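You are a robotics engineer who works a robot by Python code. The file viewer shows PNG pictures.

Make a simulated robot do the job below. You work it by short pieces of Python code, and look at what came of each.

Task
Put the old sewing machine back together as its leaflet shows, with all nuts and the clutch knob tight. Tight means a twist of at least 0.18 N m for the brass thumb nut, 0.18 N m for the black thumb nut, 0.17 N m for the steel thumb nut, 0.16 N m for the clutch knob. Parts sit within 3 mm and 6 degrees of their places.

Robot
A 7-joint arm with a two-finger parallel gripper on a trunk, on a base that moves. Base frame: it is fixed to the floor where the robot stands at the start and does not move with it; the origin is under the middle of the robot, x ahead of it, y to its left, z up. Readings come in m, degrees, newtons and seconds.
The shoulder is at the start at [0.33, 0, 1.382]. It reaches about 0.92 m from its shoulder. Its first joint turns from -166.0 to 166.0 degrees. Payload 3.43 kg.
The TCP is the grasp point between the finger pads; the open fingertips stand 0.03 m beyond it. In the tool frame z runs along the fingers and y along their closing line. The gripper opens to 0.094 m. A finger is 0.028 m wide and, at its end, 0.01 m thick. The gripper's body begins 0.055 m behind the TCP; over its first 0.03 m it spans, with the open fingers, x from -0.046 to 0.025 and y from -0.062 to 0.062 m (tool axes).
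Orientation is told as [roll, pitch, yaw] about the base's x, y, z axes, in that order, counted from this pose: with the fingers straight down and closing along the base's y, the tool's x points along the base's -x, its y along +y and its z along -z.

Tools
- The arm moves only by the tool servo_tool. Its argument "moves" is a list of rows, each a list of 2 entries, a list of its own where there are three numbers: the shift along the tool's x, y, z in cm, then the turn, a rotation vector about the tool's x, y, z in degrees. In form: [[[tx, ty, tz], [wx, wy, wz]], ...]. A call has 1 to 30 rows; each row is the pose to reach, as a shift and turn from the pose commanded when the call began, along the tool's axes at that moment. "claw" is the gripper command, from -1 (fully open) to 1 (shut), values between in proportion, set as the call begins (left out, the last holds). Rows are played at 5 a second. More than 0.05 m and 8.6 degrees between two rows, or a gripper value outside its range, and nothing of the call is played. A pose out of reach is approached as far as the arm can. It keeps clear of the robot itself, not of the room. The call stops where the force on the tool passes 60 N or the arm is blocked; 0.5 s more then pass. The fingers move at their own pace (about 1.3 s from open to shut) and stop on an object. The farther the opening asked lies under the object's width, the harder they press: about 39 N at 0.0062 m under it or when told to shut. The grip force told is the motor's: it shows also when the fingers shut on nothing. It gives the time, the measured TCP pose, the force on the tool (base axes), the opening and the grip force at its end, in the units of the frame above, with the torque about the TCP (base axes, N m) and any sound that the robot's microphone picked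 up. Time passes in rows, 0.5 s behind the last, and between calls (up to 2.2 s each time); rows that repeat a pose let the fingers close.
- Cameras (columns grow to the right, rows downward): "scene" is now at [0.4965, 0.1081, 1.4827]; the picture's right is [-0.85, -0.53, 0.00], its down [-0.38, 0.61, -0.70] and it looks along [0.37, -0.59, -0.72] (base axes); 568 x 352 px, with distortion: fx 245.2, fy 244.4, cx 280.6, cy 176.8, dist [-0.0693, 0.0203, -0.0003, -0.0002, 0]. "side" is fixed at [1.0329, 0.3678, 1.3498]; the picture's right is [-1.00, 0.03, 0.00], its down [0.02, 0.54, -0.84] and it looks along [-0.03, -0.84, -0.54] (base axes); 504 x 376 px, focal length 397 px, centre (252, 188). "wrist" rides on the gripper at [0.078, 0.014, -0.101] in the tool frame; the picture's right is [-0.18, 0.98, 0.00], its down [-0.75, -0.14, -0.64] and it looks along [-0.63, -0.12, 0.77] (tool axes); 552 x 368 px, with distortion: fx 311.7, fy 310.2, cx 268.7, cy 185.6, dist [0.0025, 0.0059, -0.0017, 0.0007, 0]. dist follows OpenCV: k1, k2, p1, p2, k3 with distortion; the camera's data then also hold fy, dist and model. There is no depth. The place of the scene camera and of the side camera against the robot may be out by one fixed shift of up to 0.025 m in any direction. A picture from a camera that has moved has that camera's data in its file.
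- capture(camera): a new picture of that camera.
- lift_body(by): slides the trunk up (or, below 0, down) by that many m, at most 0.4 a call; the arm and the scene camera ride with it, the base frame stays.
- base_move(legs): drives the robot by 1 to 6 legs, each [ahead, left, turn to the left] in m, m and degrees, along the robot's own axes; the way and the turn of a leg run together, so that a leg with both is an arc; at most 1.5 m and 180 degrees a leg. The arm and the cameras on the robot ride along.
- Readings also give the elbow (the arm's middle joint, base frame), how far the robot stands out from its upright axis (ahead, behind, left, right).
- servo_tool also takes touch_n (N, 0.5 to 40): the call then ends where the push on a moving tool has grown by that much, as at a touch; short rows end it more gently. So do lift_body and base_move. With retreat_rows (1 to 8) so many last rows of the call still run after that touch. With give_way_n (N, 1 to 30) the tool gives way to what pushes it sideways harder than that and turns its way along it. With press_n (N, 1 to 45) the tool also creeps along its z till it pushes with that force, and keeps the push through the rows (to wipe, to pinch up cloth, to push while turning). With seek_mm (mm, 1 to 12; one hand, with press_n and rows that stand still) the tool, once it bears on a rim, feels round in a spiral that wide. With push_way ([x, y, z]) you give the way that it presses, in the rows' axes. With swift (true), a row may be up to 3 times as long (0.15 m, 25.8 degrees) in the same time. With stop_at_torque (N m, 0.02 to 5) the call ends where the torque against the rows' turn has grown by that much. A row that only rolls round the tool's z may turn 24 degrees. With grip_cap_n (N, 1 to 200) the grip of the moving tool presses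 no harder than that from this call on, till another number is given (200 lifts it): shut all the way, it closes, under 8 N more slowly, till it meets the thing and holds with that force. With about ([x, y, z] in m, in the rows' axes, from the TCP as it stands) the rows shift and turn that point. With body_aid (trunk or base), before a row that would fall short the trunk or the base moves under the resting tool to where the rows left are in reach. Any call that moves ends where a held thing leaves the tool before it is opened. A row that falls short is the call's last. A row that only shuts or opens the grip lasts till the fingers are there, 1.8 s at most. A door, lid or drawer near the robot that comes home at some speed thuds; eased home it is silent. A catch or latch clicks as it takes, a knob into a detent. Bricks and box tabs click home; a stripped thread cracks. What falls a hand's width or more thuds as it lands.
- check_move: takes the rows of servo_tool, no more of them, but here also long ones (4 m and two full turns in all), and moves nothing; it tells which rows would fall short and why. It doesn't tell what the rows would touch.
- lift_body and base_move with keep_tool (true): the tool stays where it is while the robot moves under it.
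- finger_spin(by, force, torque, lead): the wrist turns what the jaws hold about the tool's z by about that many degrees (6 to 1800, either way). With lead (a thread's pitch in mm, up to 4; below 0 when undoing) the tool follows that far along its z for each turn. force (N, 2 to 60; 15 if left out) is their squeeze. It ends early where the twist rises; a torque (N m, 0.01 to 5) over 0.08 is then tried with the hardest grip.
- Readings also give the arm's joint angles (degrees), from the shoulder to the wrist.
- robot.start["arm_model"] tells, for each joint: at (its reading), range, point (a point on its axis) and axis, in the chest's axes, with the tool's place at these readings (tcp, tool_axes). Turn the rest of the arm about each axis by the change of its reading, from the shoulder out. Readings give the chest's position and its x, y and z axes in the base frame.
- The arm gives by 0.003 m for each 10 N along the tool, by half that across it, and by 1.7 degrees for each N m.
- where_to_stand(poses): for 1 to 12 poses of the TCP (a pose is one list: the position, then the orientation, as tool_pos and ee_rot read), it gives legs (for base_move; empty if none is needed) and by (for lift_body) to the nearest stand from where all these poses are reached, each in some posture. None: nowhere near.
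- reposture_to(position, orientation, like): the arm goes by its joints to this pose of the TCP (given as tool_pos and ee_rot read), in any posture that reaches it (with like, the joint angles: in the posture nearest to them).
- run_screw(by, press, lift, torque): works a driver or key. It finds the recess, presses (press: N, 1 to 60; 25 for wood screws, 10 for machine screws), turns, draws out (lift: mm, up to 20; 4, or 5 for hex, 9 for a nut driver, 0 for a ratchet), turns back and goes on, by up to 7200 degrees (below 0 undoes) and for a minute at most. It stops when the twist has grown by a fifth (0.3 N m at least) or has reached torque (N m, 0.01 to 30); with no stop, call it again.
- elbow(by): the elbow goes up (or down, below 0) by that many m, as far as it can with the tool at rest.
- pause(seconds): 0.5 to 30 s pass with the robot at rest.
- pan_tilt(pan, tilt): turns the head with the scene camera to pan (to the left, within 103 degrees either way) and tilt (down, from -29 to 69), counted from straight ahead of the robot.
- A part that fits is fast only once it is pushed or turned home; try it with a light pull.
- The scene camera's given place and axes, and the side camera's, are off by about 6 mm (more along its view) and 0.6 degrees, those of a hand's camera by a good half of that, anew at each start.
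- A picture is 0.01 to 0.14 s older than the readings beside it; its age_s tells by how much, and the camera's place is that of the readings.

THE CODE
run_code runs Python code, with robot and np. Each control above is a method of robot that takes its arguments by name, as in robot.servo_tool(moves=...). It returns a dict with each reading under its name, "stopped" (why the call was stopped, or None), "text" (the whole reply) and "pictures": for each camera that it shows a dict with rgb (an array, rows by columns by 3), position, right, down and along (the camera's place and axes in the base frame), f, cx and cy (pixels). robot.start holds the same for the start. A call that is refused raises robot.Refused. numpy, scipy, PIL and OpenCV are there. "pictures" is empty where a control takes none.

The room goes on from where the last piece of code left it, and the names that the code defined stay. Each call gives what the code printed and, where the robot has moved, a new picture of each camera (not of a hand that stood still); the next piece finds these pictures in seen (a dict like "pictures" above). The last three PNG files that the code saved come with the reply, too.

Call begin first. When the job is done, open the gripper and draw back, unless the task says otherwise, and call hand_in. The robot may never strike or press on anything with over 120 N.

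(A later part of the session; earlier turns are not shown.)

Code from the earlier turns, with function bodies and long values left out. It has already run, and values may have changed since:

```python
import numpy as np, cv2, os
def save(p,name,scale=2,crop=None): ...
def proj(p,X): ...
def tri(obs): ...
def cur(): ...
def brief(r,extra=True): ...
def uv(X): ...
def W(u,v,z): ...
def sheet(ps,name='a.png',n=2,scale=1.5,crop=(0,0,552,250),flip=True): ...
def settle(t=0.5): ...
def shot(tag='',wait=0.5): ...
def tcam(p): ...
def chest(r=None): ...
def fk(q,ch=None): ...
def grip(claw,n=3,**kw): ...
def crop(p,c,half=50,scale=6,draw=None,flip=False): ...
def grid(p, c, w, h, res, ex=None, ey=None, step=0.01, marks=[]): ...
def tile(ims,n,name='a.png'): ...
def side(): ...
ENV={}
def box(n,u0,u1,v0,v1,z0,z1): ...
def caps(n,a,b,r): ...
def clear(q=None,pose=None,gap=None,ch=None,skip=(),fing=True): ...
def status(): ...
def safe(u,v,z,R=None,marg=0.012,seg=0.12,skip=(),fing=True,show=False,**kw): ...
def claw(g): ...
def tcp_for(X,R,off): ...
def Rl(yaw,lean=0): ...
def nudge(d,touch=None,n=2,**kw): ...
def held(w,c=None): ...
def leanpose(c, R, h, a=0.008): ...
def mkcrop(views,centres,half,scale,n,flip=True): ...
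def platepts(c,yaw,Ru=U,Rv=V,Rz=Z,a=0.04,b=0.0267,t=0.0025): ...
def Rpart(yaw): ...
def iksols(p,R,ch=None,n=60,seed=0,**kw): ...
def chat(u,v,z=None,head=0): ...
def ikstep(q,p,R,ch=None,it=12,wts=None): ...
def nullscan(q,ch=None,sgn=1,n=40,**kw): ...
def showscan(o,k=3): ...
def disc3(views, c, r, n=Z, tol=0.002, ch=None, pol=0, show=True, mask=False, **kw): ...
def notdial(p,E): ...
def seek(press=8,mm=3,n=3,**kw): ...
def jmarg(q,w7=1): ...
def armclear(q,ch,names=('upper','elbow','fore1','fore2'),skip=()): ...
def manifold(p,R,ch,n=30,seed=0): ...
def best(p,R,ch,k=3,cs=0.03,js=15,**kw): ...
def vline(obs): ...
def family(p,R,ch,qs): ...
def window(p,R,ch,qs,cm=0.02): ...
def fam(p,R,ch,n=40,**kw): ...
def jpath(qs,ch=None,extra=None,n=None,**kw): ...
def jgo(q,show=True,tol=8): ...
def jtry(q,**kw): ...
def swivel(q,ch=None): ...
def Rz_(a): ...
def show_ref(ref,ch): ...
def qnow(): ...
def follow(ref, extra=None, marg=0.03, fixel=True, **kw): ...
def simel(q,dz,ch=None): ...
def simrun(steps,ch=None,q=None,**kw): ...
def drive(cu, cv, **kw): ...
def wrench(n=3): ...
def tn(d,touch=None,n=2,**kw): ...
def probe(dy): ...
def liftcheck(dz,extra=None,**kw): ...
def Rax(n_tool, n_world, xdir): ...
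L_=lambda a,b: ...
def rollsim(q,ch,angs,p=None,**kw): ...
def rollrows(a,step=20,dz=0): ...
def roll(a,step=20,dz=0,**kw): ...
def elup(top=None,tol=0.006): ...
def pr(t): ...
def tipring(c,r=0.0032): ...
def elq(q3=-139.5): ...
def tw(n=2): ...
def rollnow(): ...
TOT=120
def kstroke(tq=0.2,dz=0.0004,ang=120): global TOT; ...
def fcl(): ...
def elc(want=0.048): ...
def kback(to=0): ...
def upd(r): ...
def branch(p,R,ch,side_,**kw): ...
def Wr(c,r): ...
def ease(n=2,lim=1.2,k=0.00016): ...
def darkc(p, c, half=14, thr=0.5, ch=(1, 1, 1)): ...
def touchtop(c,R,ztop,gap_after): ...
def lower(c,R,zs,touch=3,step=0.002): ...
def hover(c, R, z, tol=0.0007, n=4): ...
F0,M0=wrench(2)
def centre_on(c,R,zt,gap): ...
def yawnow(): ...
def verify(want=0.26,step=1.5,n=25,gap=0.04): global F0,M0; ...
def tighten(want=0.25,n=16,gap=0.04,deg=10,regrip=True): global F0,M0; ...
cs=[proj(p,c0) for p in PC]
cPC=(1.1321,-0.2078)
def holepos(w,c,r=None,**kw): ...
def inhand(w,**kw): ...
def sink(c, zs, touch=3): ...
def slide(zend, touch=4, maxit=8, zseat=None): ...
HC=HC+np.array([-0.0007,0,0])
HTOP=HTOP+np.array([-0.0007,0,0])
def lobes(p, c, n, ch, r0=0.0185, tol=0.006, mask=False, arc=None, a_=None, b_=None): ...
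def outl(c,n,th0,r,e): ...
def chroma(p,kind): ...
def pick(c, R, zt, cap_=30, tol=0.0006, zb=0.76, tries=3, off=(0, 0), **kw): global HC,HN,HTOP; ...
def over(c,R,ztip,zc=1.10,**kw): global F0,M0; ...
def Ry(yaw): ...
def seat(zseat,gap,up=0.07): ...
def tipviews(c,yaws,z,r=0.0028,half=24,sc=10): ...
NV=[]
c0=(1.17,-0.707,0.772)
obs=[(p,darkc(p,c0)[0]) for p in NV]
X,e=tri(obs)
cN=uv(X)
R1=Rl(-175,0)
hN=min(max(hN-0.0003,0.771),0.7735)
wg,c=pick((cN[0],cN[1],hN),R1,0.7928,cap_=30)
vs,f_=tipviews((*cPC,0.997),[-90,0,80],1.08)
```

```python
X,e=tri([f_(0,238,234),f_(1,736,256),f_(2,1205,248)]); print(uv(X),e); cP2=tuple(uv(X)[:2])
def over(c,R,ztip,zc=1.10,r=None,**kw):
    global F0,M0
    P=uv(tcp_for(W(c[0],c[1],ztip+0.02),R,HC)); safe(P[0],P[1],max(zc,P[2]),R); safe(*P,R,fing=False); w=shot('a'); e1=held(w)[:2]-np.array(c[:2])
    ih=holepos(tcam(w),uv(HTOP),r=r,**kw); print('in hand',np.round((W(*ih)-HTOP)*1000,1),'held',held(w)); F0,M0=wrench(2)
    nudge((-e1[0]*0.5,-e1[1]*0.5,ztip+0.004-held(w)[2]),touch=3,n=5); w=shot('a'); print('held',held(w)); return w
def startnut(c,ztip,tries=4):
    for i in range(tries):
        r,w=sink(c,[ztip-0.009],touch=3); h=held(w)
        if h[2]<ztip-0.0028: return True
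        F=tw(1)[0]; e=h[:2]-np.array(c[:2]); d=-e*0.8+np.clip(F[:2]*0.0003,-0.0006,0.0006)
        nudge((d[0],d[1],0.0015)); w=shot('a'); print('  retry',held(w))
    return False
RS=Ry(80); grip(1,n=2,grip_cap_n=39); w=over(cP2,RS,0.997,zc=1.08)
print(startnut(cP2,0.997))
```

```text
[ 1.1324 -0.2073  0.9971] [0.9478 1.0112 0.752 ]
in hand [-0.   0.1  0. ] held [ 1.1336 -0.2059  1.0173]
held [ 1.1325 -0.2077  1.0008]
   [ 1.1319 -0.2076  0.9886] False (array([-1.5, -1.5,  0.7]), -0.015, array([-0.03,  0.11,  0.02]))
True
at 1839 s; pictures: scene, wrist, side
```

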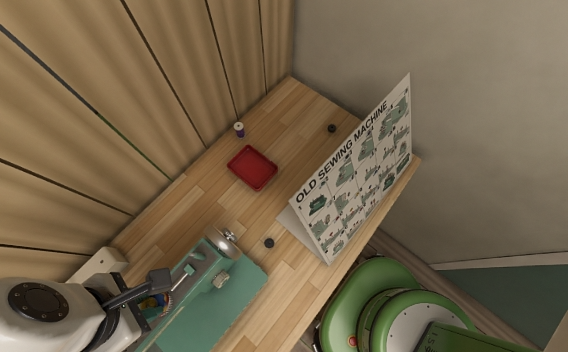

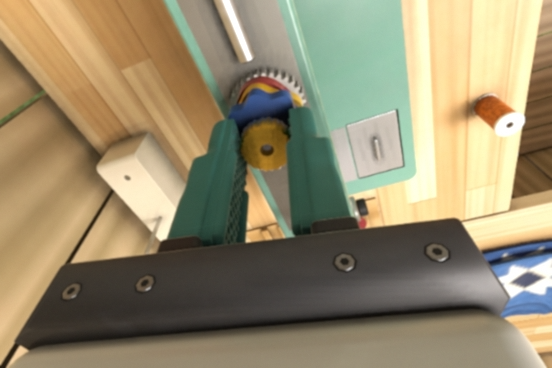

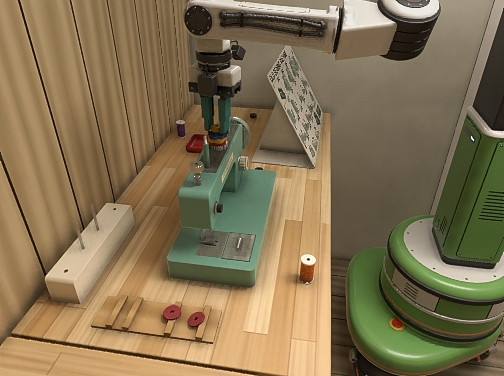

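```python
ease()
r=upd(robot.servo_tool(moves=[[[0,0,0],[0,0,10*i]] for i in range(1,19)],press_n=3,stop_at_torque=0.15)); print(r['stopped']); w=shot('a'); print(held(w),tw(2),qnow())
z0=uv(cur()[0])[2]; r=tn((0,0,-0.003),n=4); print(tw(1),uv(cur()[0])[2]-z0); r=tn((0,0,0.002),n=3); print(tw(1)); status()
```

```text
None
[ 1.1335 -0.2075  0.9888] (array([3.1, 4. , 0.8]), 0.01, array([ 0.12,  0.1 , -0.01])) [-101.    79.4  104.7  102.2  -76.2  -78.1   96.2]
(array([ 3.3,  4.6, -4.4]), 0.005, array([ 0.15,  0.05, -0.  ])) 0.0
(array([-0.8,  3.7, -1.3]), 0.035, array([ 0.08,  0.06, -0.04]))
uv [ 1.1329 -0.2062  1.0219] rot [   0.     0.  -100.3] q [-101.0, 79.3, 104.7, 102.1, -76.2, -78.2, 96.2] elb [ 0.8141 -0.1572  1.2992] gap 0.0244 F [0.7, 4.6, -1.1] clr [(0.0064, 'fing', 'stack'), (0.0779, 'body', 'postC'), (0.0975, 'cam', 'postL')]
at 1849 s; pictures: scene, wrist, side
```

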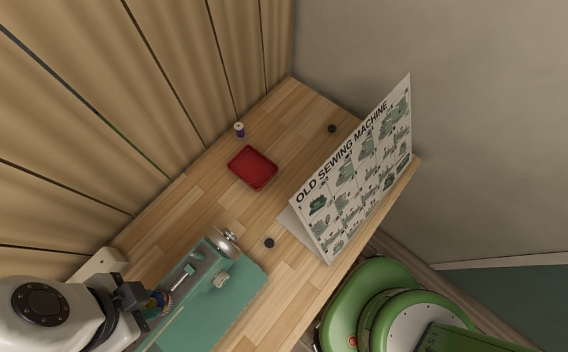

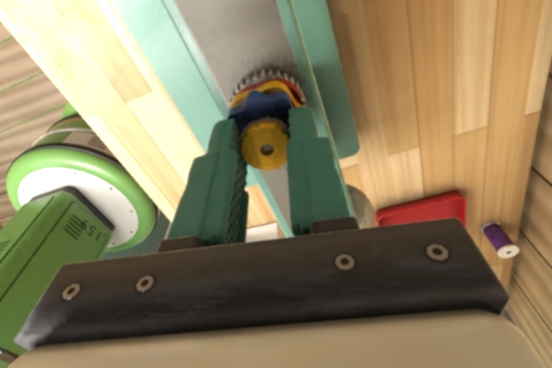

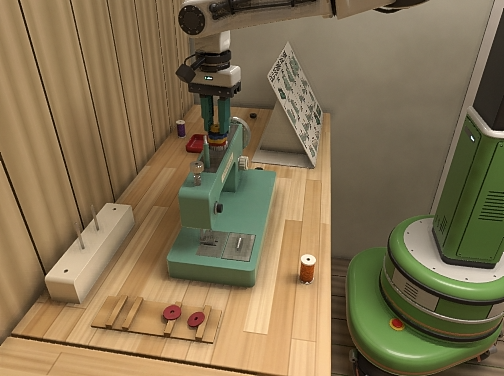

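```python
def vback(c,zt,gap,q7=-95,elz=None):
    grip(claw(gap),n=3)
    a=qnow()[6]-q7
    if a>10: 
        r=roll(-a*1.08,step=22)
        if r['stopped']: brief(r); raise RuntimeError('back')
    p=uv(cur()[0]); w=shot('c',wait=0); p=uv(w['T']); d=np.array([c[0]-p[0],c[1]-p[1],zt-p[2]])*0.6
    if np.linalg.norm(d)>0.0005: nudge(d,touch=5)
    if elz is not None:
        dz=elz-fk(qnow())[2][3][2]
        if abs(dz)>0.03: upd(robot.elbow(by=float(dz)))
    assert clear(qnow(),fing=False)[0][0]>0.02
def vstroke(c,zt,gap,ang=200,pitch=0.001,tq=0.15,elz=None):
    global TOT,F0,M0
    vback(c,zt,gap,elz=elz); F0,M0=wrench(1)
    r=grip(1,n=4,grip_cap_n=39); F=ease(1); y0=yawnow()
    r=roll(ang,step=12,dz=pitch*ang/360,stop_at_torque=tq); t=(y0-yawnow())%360; TOT+=t; F2,tz,M=tw(1)
    print('turn',round(t),'tot',round(TOT),'z',uv(cur()[0])[2],'F',F,F2,'tz',tz,'gap',r['finger_gap'],'q7',qnow()[6],'elb',round(fk(qnow())[2][3][2],3),'STOP' if r['stopped'] else '')
    return r['stopped']
TOT=180; cA=(1.1326,-0.2070); zt=1.0212
for i in range(8):
    st=vstroke(cA,zt,0.04,elz=1.22); zt=max(1.0188,zt-0.00055)
    if st: break
```

```text
turn 200 tot 380 z 1.0211 F [-2.6 -0.3 -0.2] [-0.2 -3.3 -0.1] tz -0.032 gap 0.0231 q7 89.0 elb 1.318 
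turn 200 tot 580 z 1.0199 F [-2.4 -1.9  0.6] [-0.6 -0.7  0.4] tz -0.04 gap 0.0247 q7 89.6 elb 1.321 
turn 200 tot 780 z 1.02 F [-2.6 -0.9  0.1] [-2.7 -2.4 -0.1] tz -0.02 gap 0.0236 q7 90.6 elb 1.323 
turn 200 tot 980 z 1.02 F [-0.4 -1.3  3.3] [-0.6 -0.6  4.5] tz 0.0 gap 0.0249 q7 89.9 elb 1.324 
turn 200 tot 1180 z 1.0178 F [-0.2 -0.3  0.8] [-0.1 -0.5 -3.3] tz 0.05 gap 0.023 q7 89.6 elb 1.324 
turn 200 tot 1380 z 1.0178 F [-2.6 -0.8  0.3] [-0.1 -3.7  0. ] tz -0.002 gap 0.0248 q7 90.6 elb 1.321 
turn 59 tot 1439 z 1.0183 F [-2.3 -0.3 -0.5] [ 0.7 -0.4  1. ] tz -0.03 gap 0.0234 q7 -48.9 elb 1.261 STOP
at 1931 s; pictures: scene, wrist, side
```

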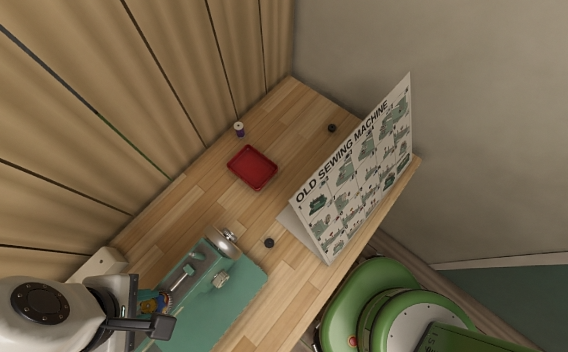

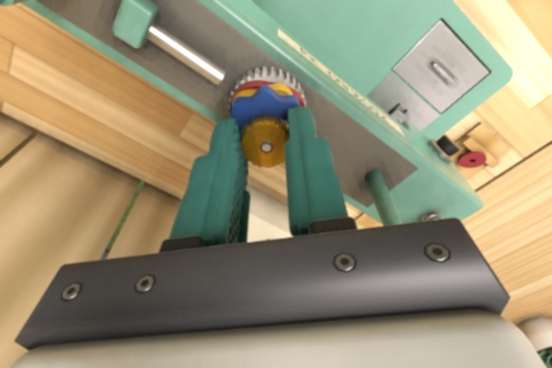

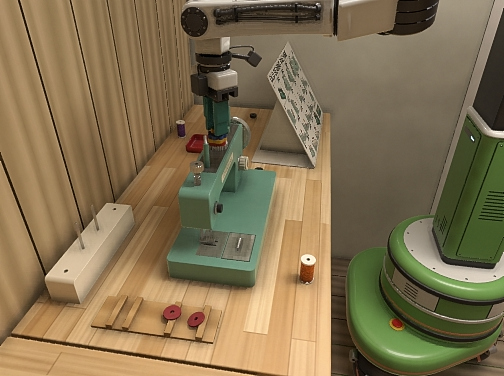

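```python
def final(want=0.29,n=70):
    y0=yawnow(); tz=0; log=[]
    for i in range(n):
        if qnow()[6]>150: print('wrist end'); break
        d=0.7 if i<2 else 2.4 if -tz<0.15 else 1.5 if -tz<0.2 else 0.7
        r=upd(robot.servo_tool(moves=[[[0,0,0],[0,0,d*k/3]] for k in range(1,4)])); m=float((np.array(r['moment'])-M0)@cur()[1][:,2]); settle(0.8); F,tz,M=tw(2)
        log.append((round(float((y0-yawnow()+5)%360-5),1),round(m,2),round(tz,2),r['finger_gap']))
        if -tz>want:
            settle(3); F,tz,M=tw(3); log.append(('held',tz))
            if -tz>want-0.03: break
    print(log); return -tz
final()
```

```text
[(0.5, -0.18, -0.06, 0.0231), (1.2, -0.06, -0.07, 0.0231), (3.9, -0.2, -0.09, 0.0231), (6.4, -0.24, -0.04, 0.0231), (8.6, -0.21, -0.07, 0.0231), (10.8, -0.15, -0.06, 0.0231), (13.6, -0.24, -0.04, 0.0231), (16.0, -0.24, -0.1, 0.0231), (18.3, -0.19, -0.05, 0.0231), (20.4, -0.23, -0.09, 0.0231), (22.8, -0.22, -0.07, 0.0231), (25.4, -0.19, -0.02, 0.0231), (27.8, -0.21, -0.03, 0.0231), (30.2, -0.27, -0.03, 0.0231), (32.4, -0.26, -0.03, 0.0231), (35.0, -0.13, -0.1, 0.0231), (37.3, -0.27, -0.03, 0.0231), (40.0, -0.23, -0.06, 0.0231), (42.2, -0.18, -0.08, 0.0231), (44.7, -0.28, -0.07, 0.0231), (47.0, -0.13, -0.05, 0.0231), (49.3, -0.26, -0.08, 0.0231), (51.9, -0.24, -0.08, 0.0231), (54.5, -0.27, -0.1, 0.0231), (56.0, -0.4, -0.45, 0.0231), ('held', -0.394)]
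at 2002 s; pictures: scene, wrist, side
```

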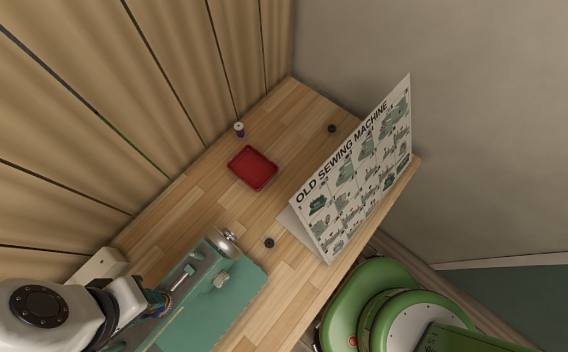

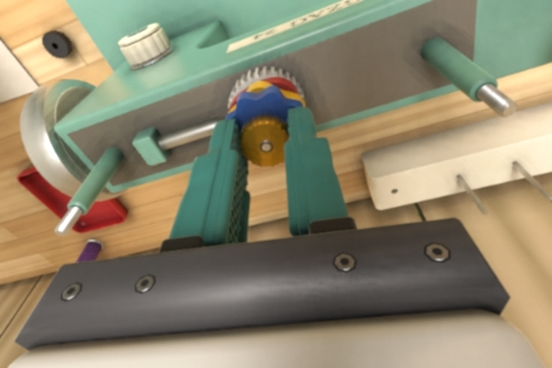

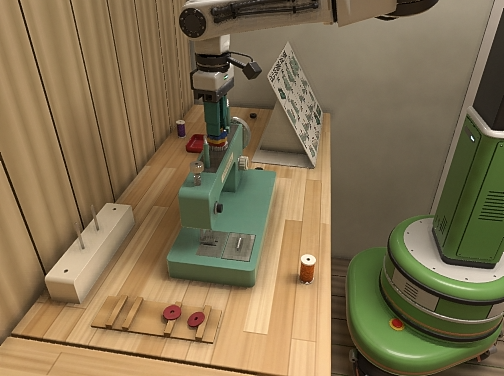

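```python
def letgo(gap,up=0.06):
    upd(robot.servo_tool(moves=[[[0,0,0],[0,0,-0.5]]]*2)); grip(claw(gap),n=4,grip_cap_n=200); nudge((0,0,up),n=4); return shot('a')
w=letgo(0.05)
c=(*cA,0.985); l=lobes(chroma(w,'blue'),c,8,(1,0,0),r0=0.02,tol=0.004)
im1=crop(w,proj(w,W(*c)),45,6,[(outl(c,8,l[0],0.0202,0.0016),(255,255,0))]); s=side(); im2=crop(s,proj(s,W(*cA,0.975)),18,15)
tile([im1,im2],2,'b.png')
caps('postC',(1.1325,-0.2075,0.95),(1.1325,-0.2075,0.986),0.013)
PL=[];PR=[]
for yaw in (0,-90,-170):
    safe(1.1325,-0.118,1.085,Rl(yaw,0)); PL.append(shot('pl'))
for yaw in (-170,-90,0):
    safe(1.1325,-0.317,1.085,Rl(yaw,0)); PR.append(shot('pr'))
cs=[proj(p,W(1.1325,-0.118,1.0)) for p in PL]+[proj(p,W(1.1325,-0.317,1.0)) for p in PR]
tile([crop(p,c,40,6) for p,c in zip(PL+PR,cs)],3); f_=mkcrop(PL+PR,cs,40,6,3,flip=False)
```

```text
r 20.5 e 0.50 th0 17.8 off -1.5 -0.7 med 0.60 n 120
NO [ 1.1325 -0.118   1.085 ] would fall short: row 5 (row 5: joint 7 at its end (1 is at the shoulder); short by 0.0 m and 8.0 degrees; another posture of the arm reaches the last pose; with body_aid the robot looks for a place from which the rows are in reach)
Traceback (most recent call last):
  File "code225", line 10, in <module>
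    safe(1.1325,-0.118,1.085,Rl(yaw,0)); PL.append(shot('pl'))
    ~~~~^^^^^^^^^^^^^^^^^^^^^^^^^^^^^^^
  File "code30", line 58, in safe
    if not okmove(p1,R1): raise RuntimeError('reach')
                          ^^^^^^^^^^^^^^^^^^^^^^^^^^^
RuntimeError: reach
at 2011 s; pictures: scene, wrist, side, b.png
```

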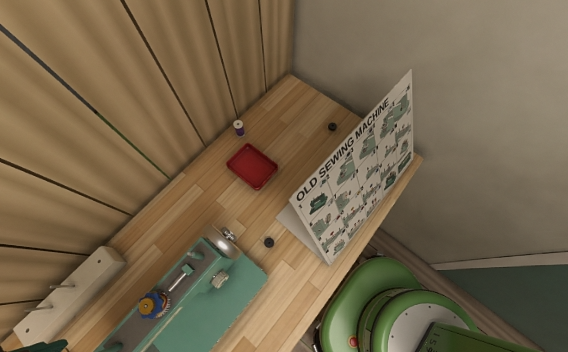

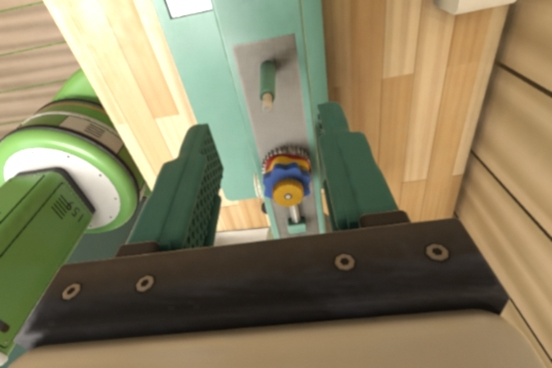

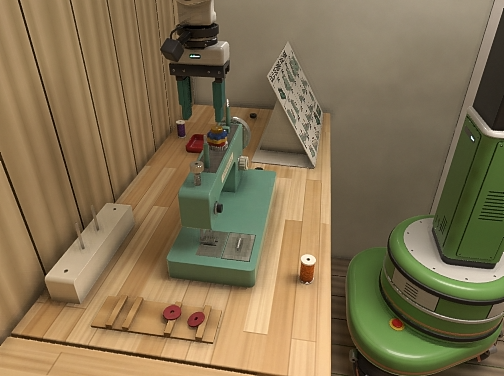

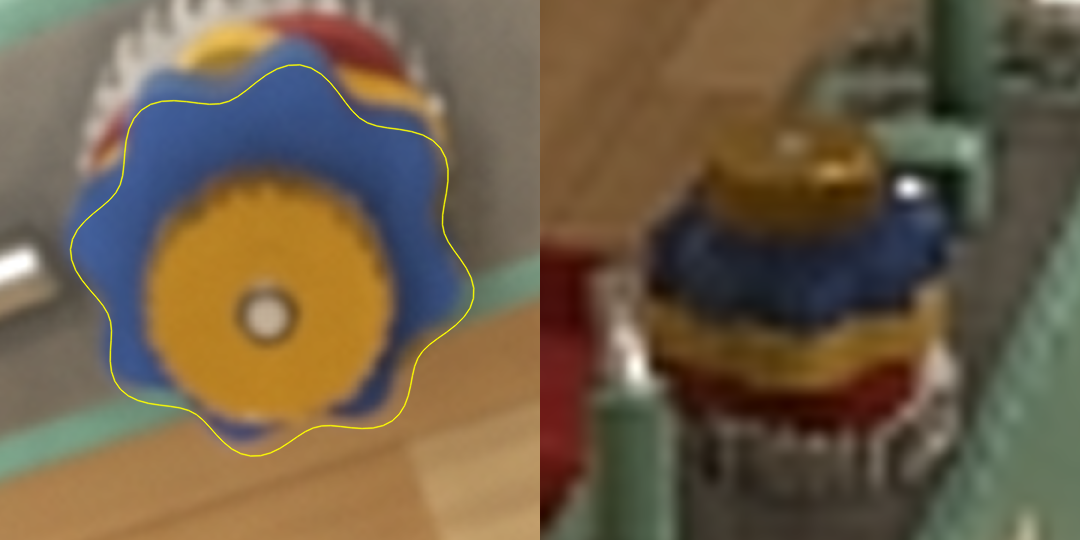

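```python
safe(1.1325,-0.118,1.085,Rl(0,0)); safe(1.1325,-0.118,1.085,Rl(80,0)); PL.append(shot('pl'))
for yaw in (80,0,-90):
    safe(1.1325,-0.317,1.085,Rl(yaw,0)); PR.append(shot('pr'))
cs=[proj(p,W(1.1325,-0.118,1.0)) for p in PL]+[proj(p,W(1.1325,-0.317,1.0)) for p in PR]
tile([crop(p,c,40,6) for p,c in zip(PL+PR,cs)],3); f_=mkcrop(PL+PR,cs,40,6,3,flip=False)
c=(1.1325,-0.2075,0.975)
tile([crop(p,proj(p,W(*c)),40,6,[(Wr((c[0],c[1],0.985),0.0215),(255,255,0))]) for p in (PL[1],PR[0],PR[1])],3,'b.png')
```

```text
at 2028 s; pictures: scene, wrist, side, a.png, b.png
```

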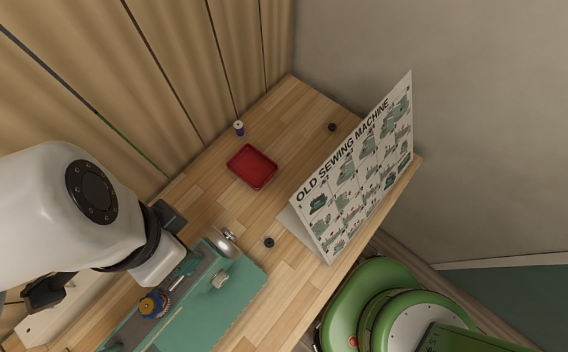

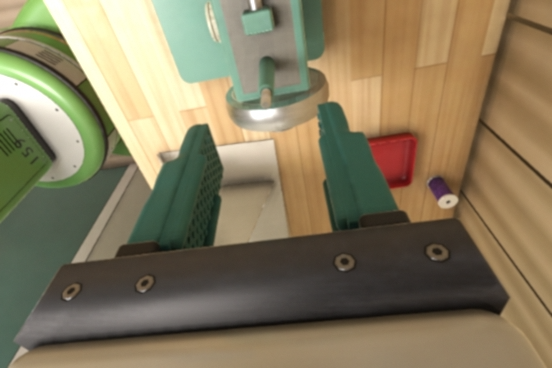

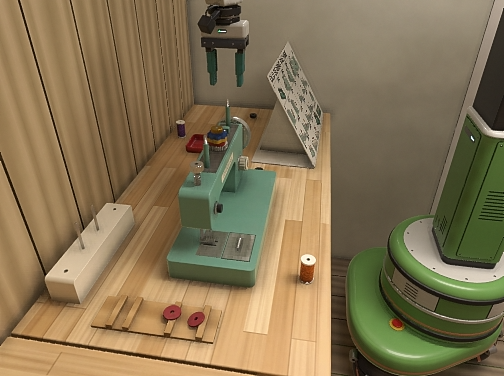

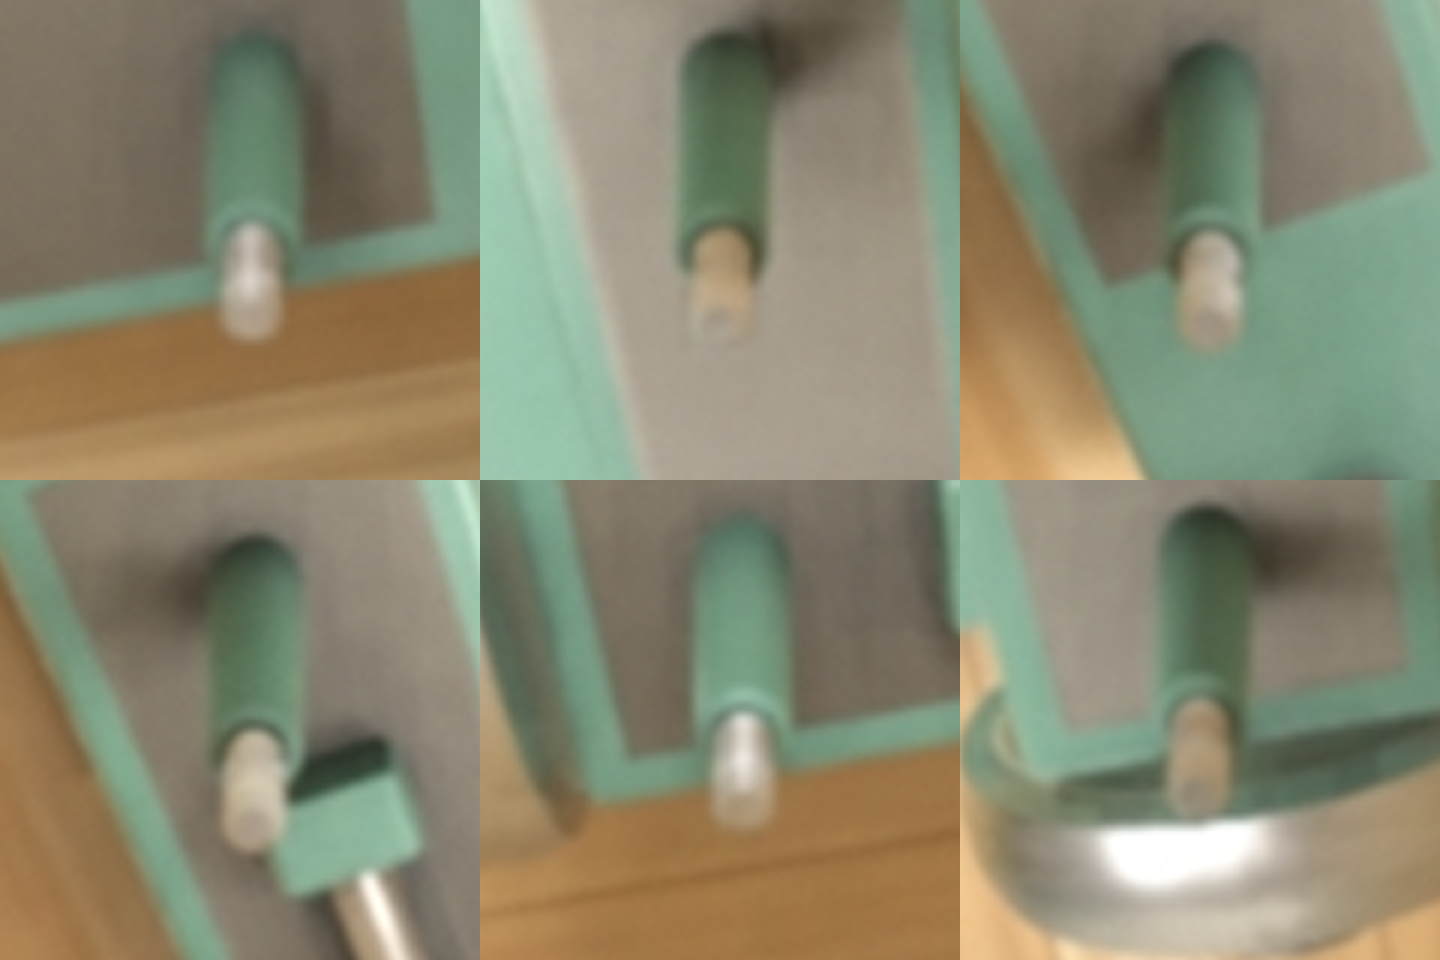

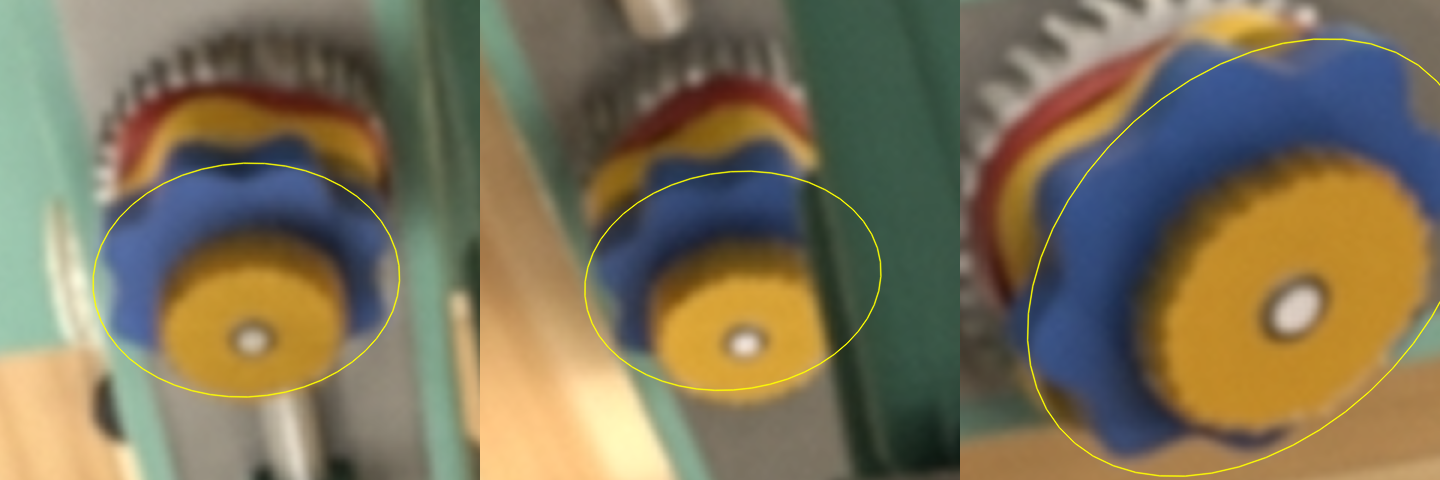

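```python
for n_,ob in [('L tip',[(0,251,316),(1,719,323),(2,1210,326)]),('L sh',[(0,253,245),(1,722,248),(2,1212,253)]),('R tip',[(3,253,826),(4,743,804),(5,1198,792)]),('R sh',[(3,256,750),(4,744,731),(5,1203,716)])]:
    X,e=tri([f_(*o) for o in ob]); print(n_,uv(X),e)
caps('postL',(1.1325,-0.1175,0.95),(1.1325,-0.1175,1.014),0.006); caps('postR',(1.1325,-0.3175,0.95),(1.1325,-0.3175,1.014),0.006)
safe(1.17,-0.33,1.12,Rl(-60,0)); drive(0.85,-0.22); status()
for yaw,lean in [(0,0),(0,15),(-90,0),(90,0)]:
    for z in (0.95,0.83):
        print(yaw,lean,z,branch(W(1.34,-0.02,z),Rl(yaw,lean),chest(),'L') , branch(W(1.34,-0.02,z),Rl(yaw,lean),chest(),'R'))
```

```text
L tip [ 1.1322 -0.1173  1.019 ] [1.0112 1.1951 0.3889]
L sh [ 1.1323 -0.1173  1.0016] [0.9984 1.2051 0.6169]
R tip [ 1.1323 -0.3149  1.0206] [0.3008 0.2212 0.3286]
R sh [ 1.1324 -0.3149  1.003 ] [0.6811 0.1916 0.5467]
drive None [0.468, -0.3165, -11.6] [ 0.8516 -0.2226  1.3732] (0.0692, 'fing', 'postL')
uv [ 1.1767 -0.0349  1.1206] rot [  0.1   0.  -60.3] q [-89.1, 83.5, 93.3, 116.6, -82.6, -90.0, 32.1] elb [0.8951 0.1482 1.3263] gap 0.0501 F [0.5, -0.9, -0.2] clr [(0.0894, 'fing', 'postL'), (0.1597, 'body', 'postL'), (0.1678, 'fore2', 'wall')]
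0 0 0.95 ((0.0604, 'fore2', 'wall'), 15, array([ -63.,   45.,   60.,   77.,  -39., -100.,    3.]), array([1.0096, 0.006 , 1.1248])) ((0.1004, 'fore2', 'wall'), 38, array([  20.,   74., -109.,   97.,   71.,  -74.,   81.]), array([ 1.194 , -0.314 ,  1.2581]))
0 0 0.83 ((0.0585, 'fore2', 'wall'), 39, array([-61.,  50.,  81.,  57., -51., -76.,   1.]), array([1.0263, 0.0087, 1.1389])) ((0.0612, 'elbow', 'postR'), 43, array([  17.,   55., -104.,   79.,   57.,  -72.,   71.]), array([ 1.1484, -0.2783,  1.155 ]))
0 15 0.95 ((0.0929, 'fore2', 'wall'), 48, array([-74.,  66.,  97.,  85., -62., -67., -16.]), array([0.983 , 0.0902, 1.2185])) ((0.1063, 'fore2', 'postL'), 37, array([  25.,   66., -109.,  104.,   46.,  -78.,   89.]), array([ 1.1674, -0.3348,  1.2105]))
0 15 0.83 ((0.0781, 'fore2', 'postS'), 54, array([-72.,  51.,  93.,  69., -52., -60.,  -5.]), array([0.979 , 0.0365, 1.1374])) ((0.0475, 'fore2', 'postS'), 10, array([  10.,   76., -137.,   89.,   50.,  -47.,  107.]), array([ 1.2027, -0.2626,  1.2551]))
-90 0 0.95 ((0.0604, 'fore2', 'wall'), 15, array([ -63.,   45.,   60.,   77.,  -39., -100.,   93.]), array([1.0096, 0.006 , 1.1248])) ((0.1004, 'fore2', 'wall'), 38, array([  20.,   74., -109.,   97.,   71.,  -74.,  171.]), array([ 1.1939, -0.3141,  1.2578]))
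-90 0 0.83 ((0.0585, 'fore2', 'wall'), 39, array([-61.,  50.,  81.,  57., -51., -76.,  91.]), array([1.0263, 0.0087, 1.1389])) ((0.0612, 'elbow', 'postR'), 43, array([  17.,   55., -104.,   79.,   57.,  -72.,  161.]), array([ 1.1483, -0.2784,  1.155 ]))
90 0 0.95 ((0.0605, 'fore2', 'wall'), 15, array([ -63.,   45.,   60.,   77.,  -39., -100.,  -87.]), array([1.0095, 0.006 , 1.1248])) ((0.1005, 'fore2', 'wall'), 38, array([  20.,   74., -109.,   97.,   71.,  -74.,   -9.]), array([ 1.194 , -0.314 ,  1.2581]))
90 0 0.83 ((0.0585, 'fore2', 'wall'), 39, array([-61.,  50.,  81.,  57., -51., -76., -89.]), array([1.0263, 0.0087, 1.1389])) ((0.0612, 'elbow', 'postR'), 43, array([  17.,   55., -104.,   79.,   57.,  -72.,  -19.]), array([ 1.1483, -0.2784,  1.155 ]))
at 2032 s; pictures: scene, wrist, side
```

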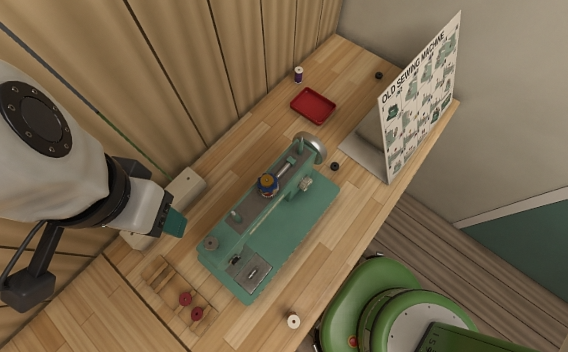

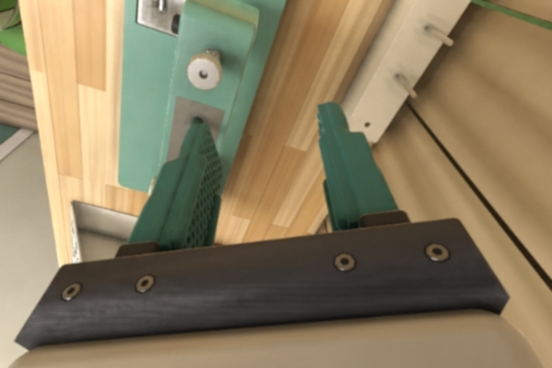

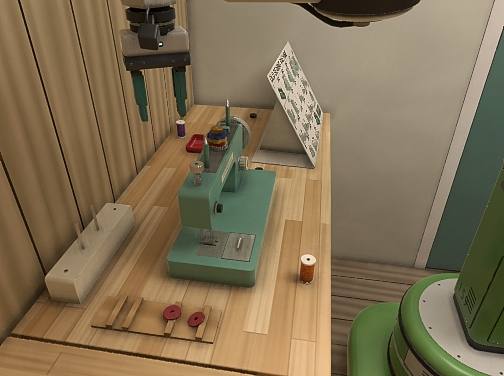

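```python
cL=(1.1322,-0.1173); cRr=(1.1323,-0.3149)
caps('postL',(*cL,0.95),(*cL,1.014),0.006); caps('postR',(*cRr,0.95),(*cRr,1.014),0.006)
grip(-1,n=1)
CVW=[]
for (u_,v_,z_,R_) in [(1.29,-0.02,1.09,Rl(-20,10)),(1.30,-0.02,0.99,Rl(0,15)),(1.33,-0.10,0.97,Rl(0,10)),(1.33,0.07,0.97,Rl(0,10)),(1.33,0.09,0.98,Rl(-90,0))]:
    safe(u_,v_,z_,R_,marg=0.018); CVW.append(shot('cv')); print(qnow(),clear(qnow())[0])
sheet(CVW[1:],'a.png',2,1.5)
```

```text
[-80.3  75.8  89.1  98.9 -76.1 -83.1   1.4] (0.0928, 'body', 'wall')
[-81.4  65.6  94.3  96.7 -60.8 -74.6 -17.7] (0.0846, 'cam', 'postS')
[-67.9  64.1  93.9  92.  -59.5 -78.4 -26.8] (0.0503, 'fore2', 'wall')
[-76.5  66.4  90.7  74.1 -67.3 -73.1   0.3] (0.0539, 'body', 'wall')
[-70.2  73.1  95.9  63.2 -77.5 -77.2  94. ] (0.0285, 'fing', 'wall')
at 2045 s; pictures: scene, wrist, side, a.png
```

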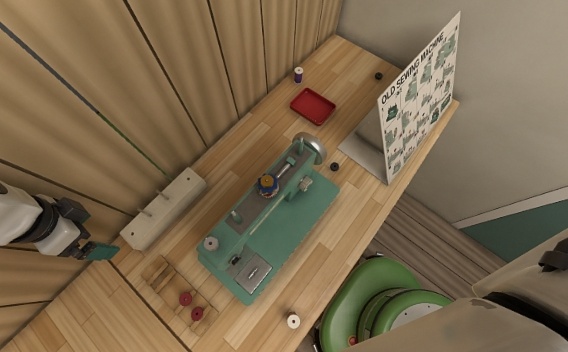

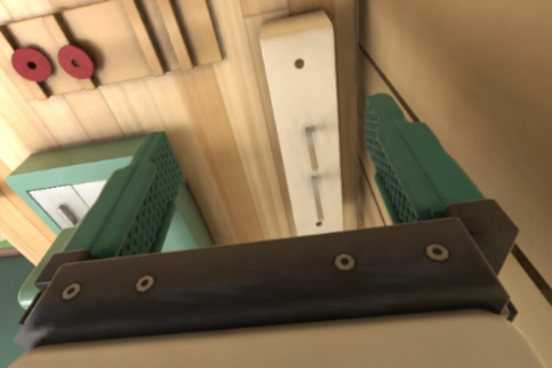

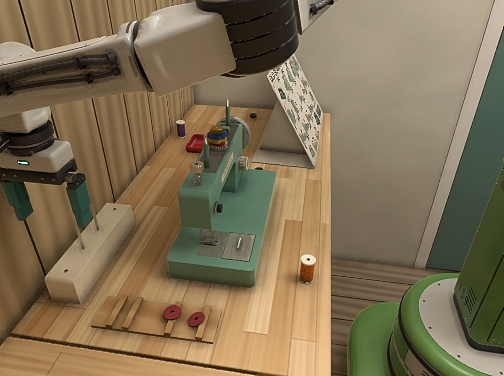

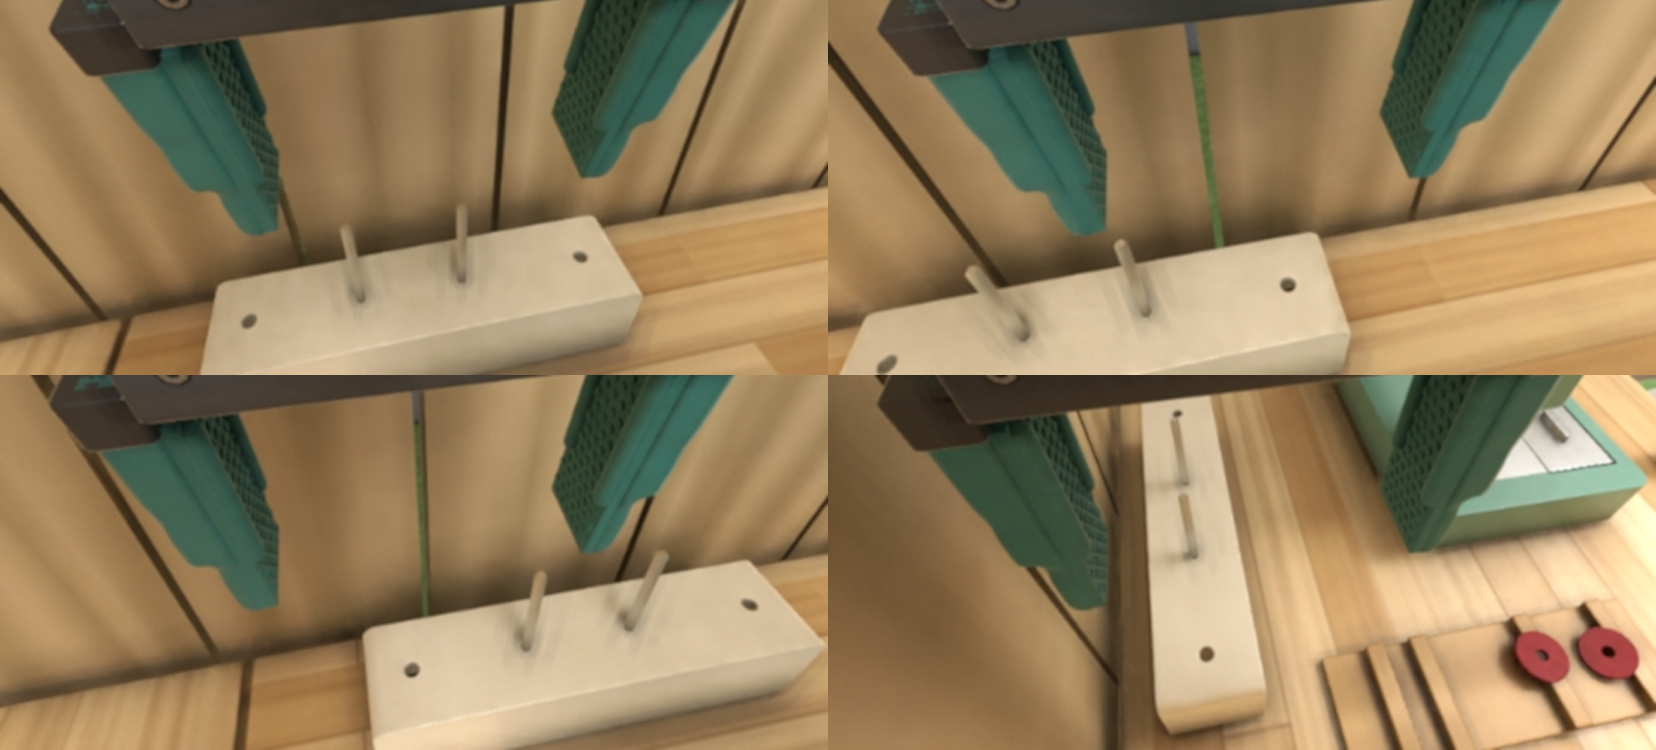

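```python
def sv4(i,x,y):
    x-=828*(i%2); y-=375*(i//2); return (CVW[1+i],((827-x+.5)/1.5-.5,(374-y+.5)/1.5-.5))
res={}
for n_,ob in [('holeA',[(0,249,321),(1,887,363),(2,412,670),(3,1207,654)]),('holeB',[(0,580,257),(1,1288,285),(2,750,605),(3,1177,414)]),
 ('pin1b',[(0,360,297),(1,1022,333),(2,526,645),(3,1191,553)]),('pin1t',[(0,346,230),(1,973,272),(2,541,576),(3,1184,497)]),
 ('pin2b',[(0,461,278),(1,1145,310),(2,630,624),(3,1184,482)]),('pin2t',[(0,462,208),(1,1121,245),(2,662,556),(3,1176,421)])]:
    X,e=tri([sv4(*o) for o in ob]); res[n_]=uv(X); print(n_,uv(X),e)
zt=(res['holeA'][2]+res['holeB'][2])/2
im1=grid(CVW[4],(1.365,0.0,zt),0.28,0.14,0.00025,step=0.02); im2=grid(CVW[1],(1.365,-0.02,zt),0.28,0.14,0.00025,step=0.02); im3=grid(CVW[4],(1.38,0.0,0.76),0.28,0.14,0.00025,step=0.02)
tile([im1,im2,im3],1)
```

```text
holeA [1.3557 0.0781 0.8167] [0.5428 1.2532 0.7408 0.904 ]
holeB [ 1.3561 -0.1202  0.8163] [0.6432 0.3318 0.8114 0.5421]
pin1b [1.3566 0.0152 0.819 ] [0.9489 0.2691 0.8279 1.0351]
pin1t [1.3558 0.0152 0.8796] [0.6157 0.749  0.8867 0.4849]
pin2b [ 1.3564 -0.0449  0.8188] [0.8484 0.2886 1.3746 0.4482]
pin2t [ 1.3557 -0.0446  0.88  ] [1.0561 0.901  0.1495 1.0153]
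at 2045 s; pictures: a.png
```

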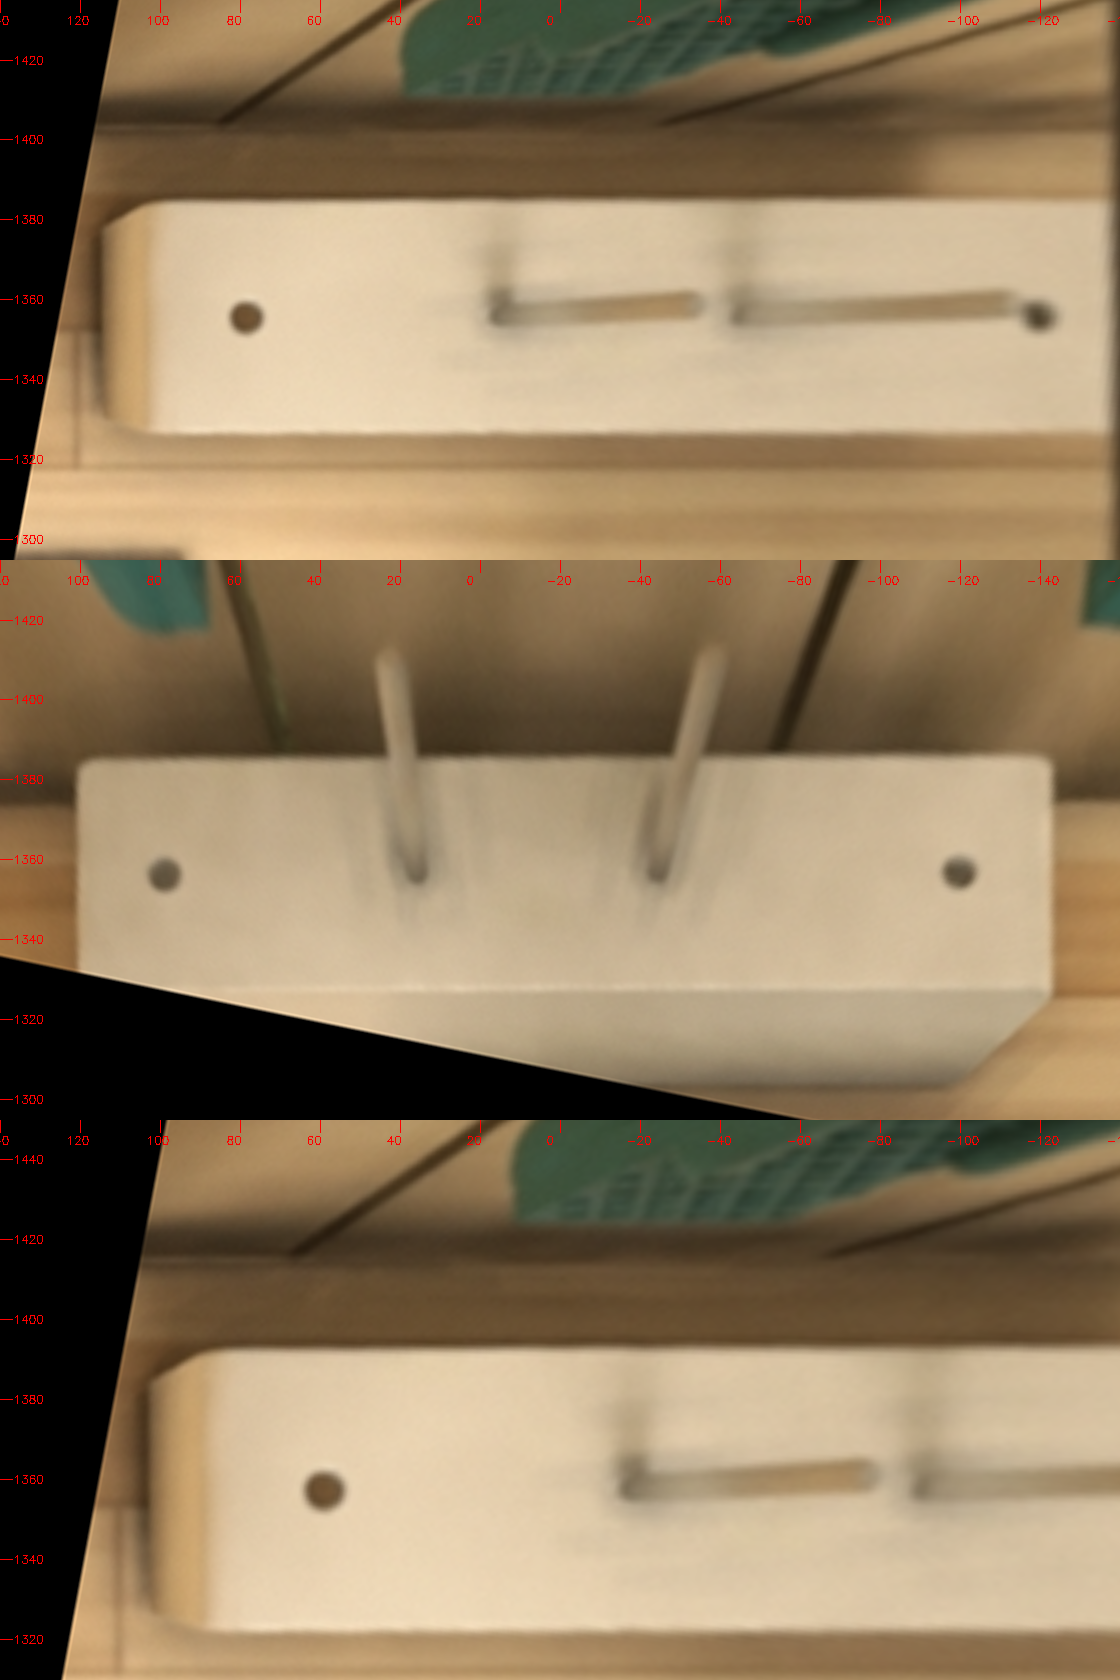

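```python
box('cover',1.3265,1.385,-0.143,0.101,0.76,0.8165); del ENV['coverpins']
caps('pin1',(1.356,0.0152,0.816),(1.356,0.0152,0.877),0.003); caps('pin2',(1.356,-0.0447,0.816),(1.356,-0.0447,0.877),0.003)
box('wall',1.418,1.6,-1.2,1.0,0,2.5)
R1=Rl(-90,0); grip(claw(0.074),n=3)
simrun([(1.33,-0.02,0.98,R1),(1.355,-0.02,0.93,R1),(1.355,-0.02,0.831,R1)],gap=0.074,skip=('cover','pin1','pin2'))
print(clear(pose=(W(1.355,-0.02,0.831),R1),gap=0.074))
safe(1.33,-0.02,0.98,R1); safe(1.354,-0.02,0.925,R1,marg=0.007,touch_n=5); w=shot('cv'); status(); print(uv(w['T']))
save(w,'a.png',2.5)
```

```text
(1.33, -0.02, 0.98) [-67.  72.  98.  78. -74. -79.  76.] 0.0 (0.0255, 'fore2', 'wall') [1.0255 0.085  1.2587] (0.0492, 'fore2', 'wall')
   (1.355, -0.02, 0.93) [-61.  68.  98.  66. -73. -74.  81.] 0.0 (0.0057, 'fore2', 'wall') [1.0498 0.0588 1.2342] (0.0293, 'fore2', 'wall')
   (1.355, -0.02, 0.831) [-56.  60.  99.  50. -71. -65.  88.] 0.0 (0.0079, 'fore2', 'wall') [1.0628 0.0177 1.1858] (0.0367, 'fore2', 'wall')
[(0.0061, 'body', 'pin2'), (0.007, 'fing', 'cover'), (0.023, 'cam', 'wall')]
uv [ 1.3297 -0.0204  0.9789] rot [ -0.1   0.3 -89.7] q [-67.0, 72.6, 98.0, 78.3, -74.0, -79.1, 75.2] elb [1.0234 0.0855 1.2571] gap 0.0738 F [0.6, 0.5, 0.0] clr [(0.0252, 'fore2', 'wall'), (0.0252, 'wrist', 'wall'), (0.036, 'body', 'wall')]
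Traceback (most recent call last):
  File "code230", line 7, in <module>
    safe(1.33,-0.02,0.98,R1); safe(1.354,-0.02,0.925,R1,marg=0.007,touch_n=5); w=shot('cv'); status(); print(uv(w['T']))
                              ~~~~^^^^^^^^^^^^^^^^^^^^^^^^^^^^^^^^^^^^^^^^^^^
  File "code30", line 63, in safe
    if w[0]<marg: status(); raise RuntimeError('clearance %s on the way to %s'%(w,uv(pp)))
                            ^^^^^^^^^^^^^^^^^^^^^^^^^^^^^^^^^^^^^^^^^^^^^^^^^^^^^^^^^^^^^^
RuntimeError: clearance (0.0066, 'fore2', 'wall') on the way to [ 1.354 -0.02   0.925]
at 2047 s; pictures: scene, wrist, side
```

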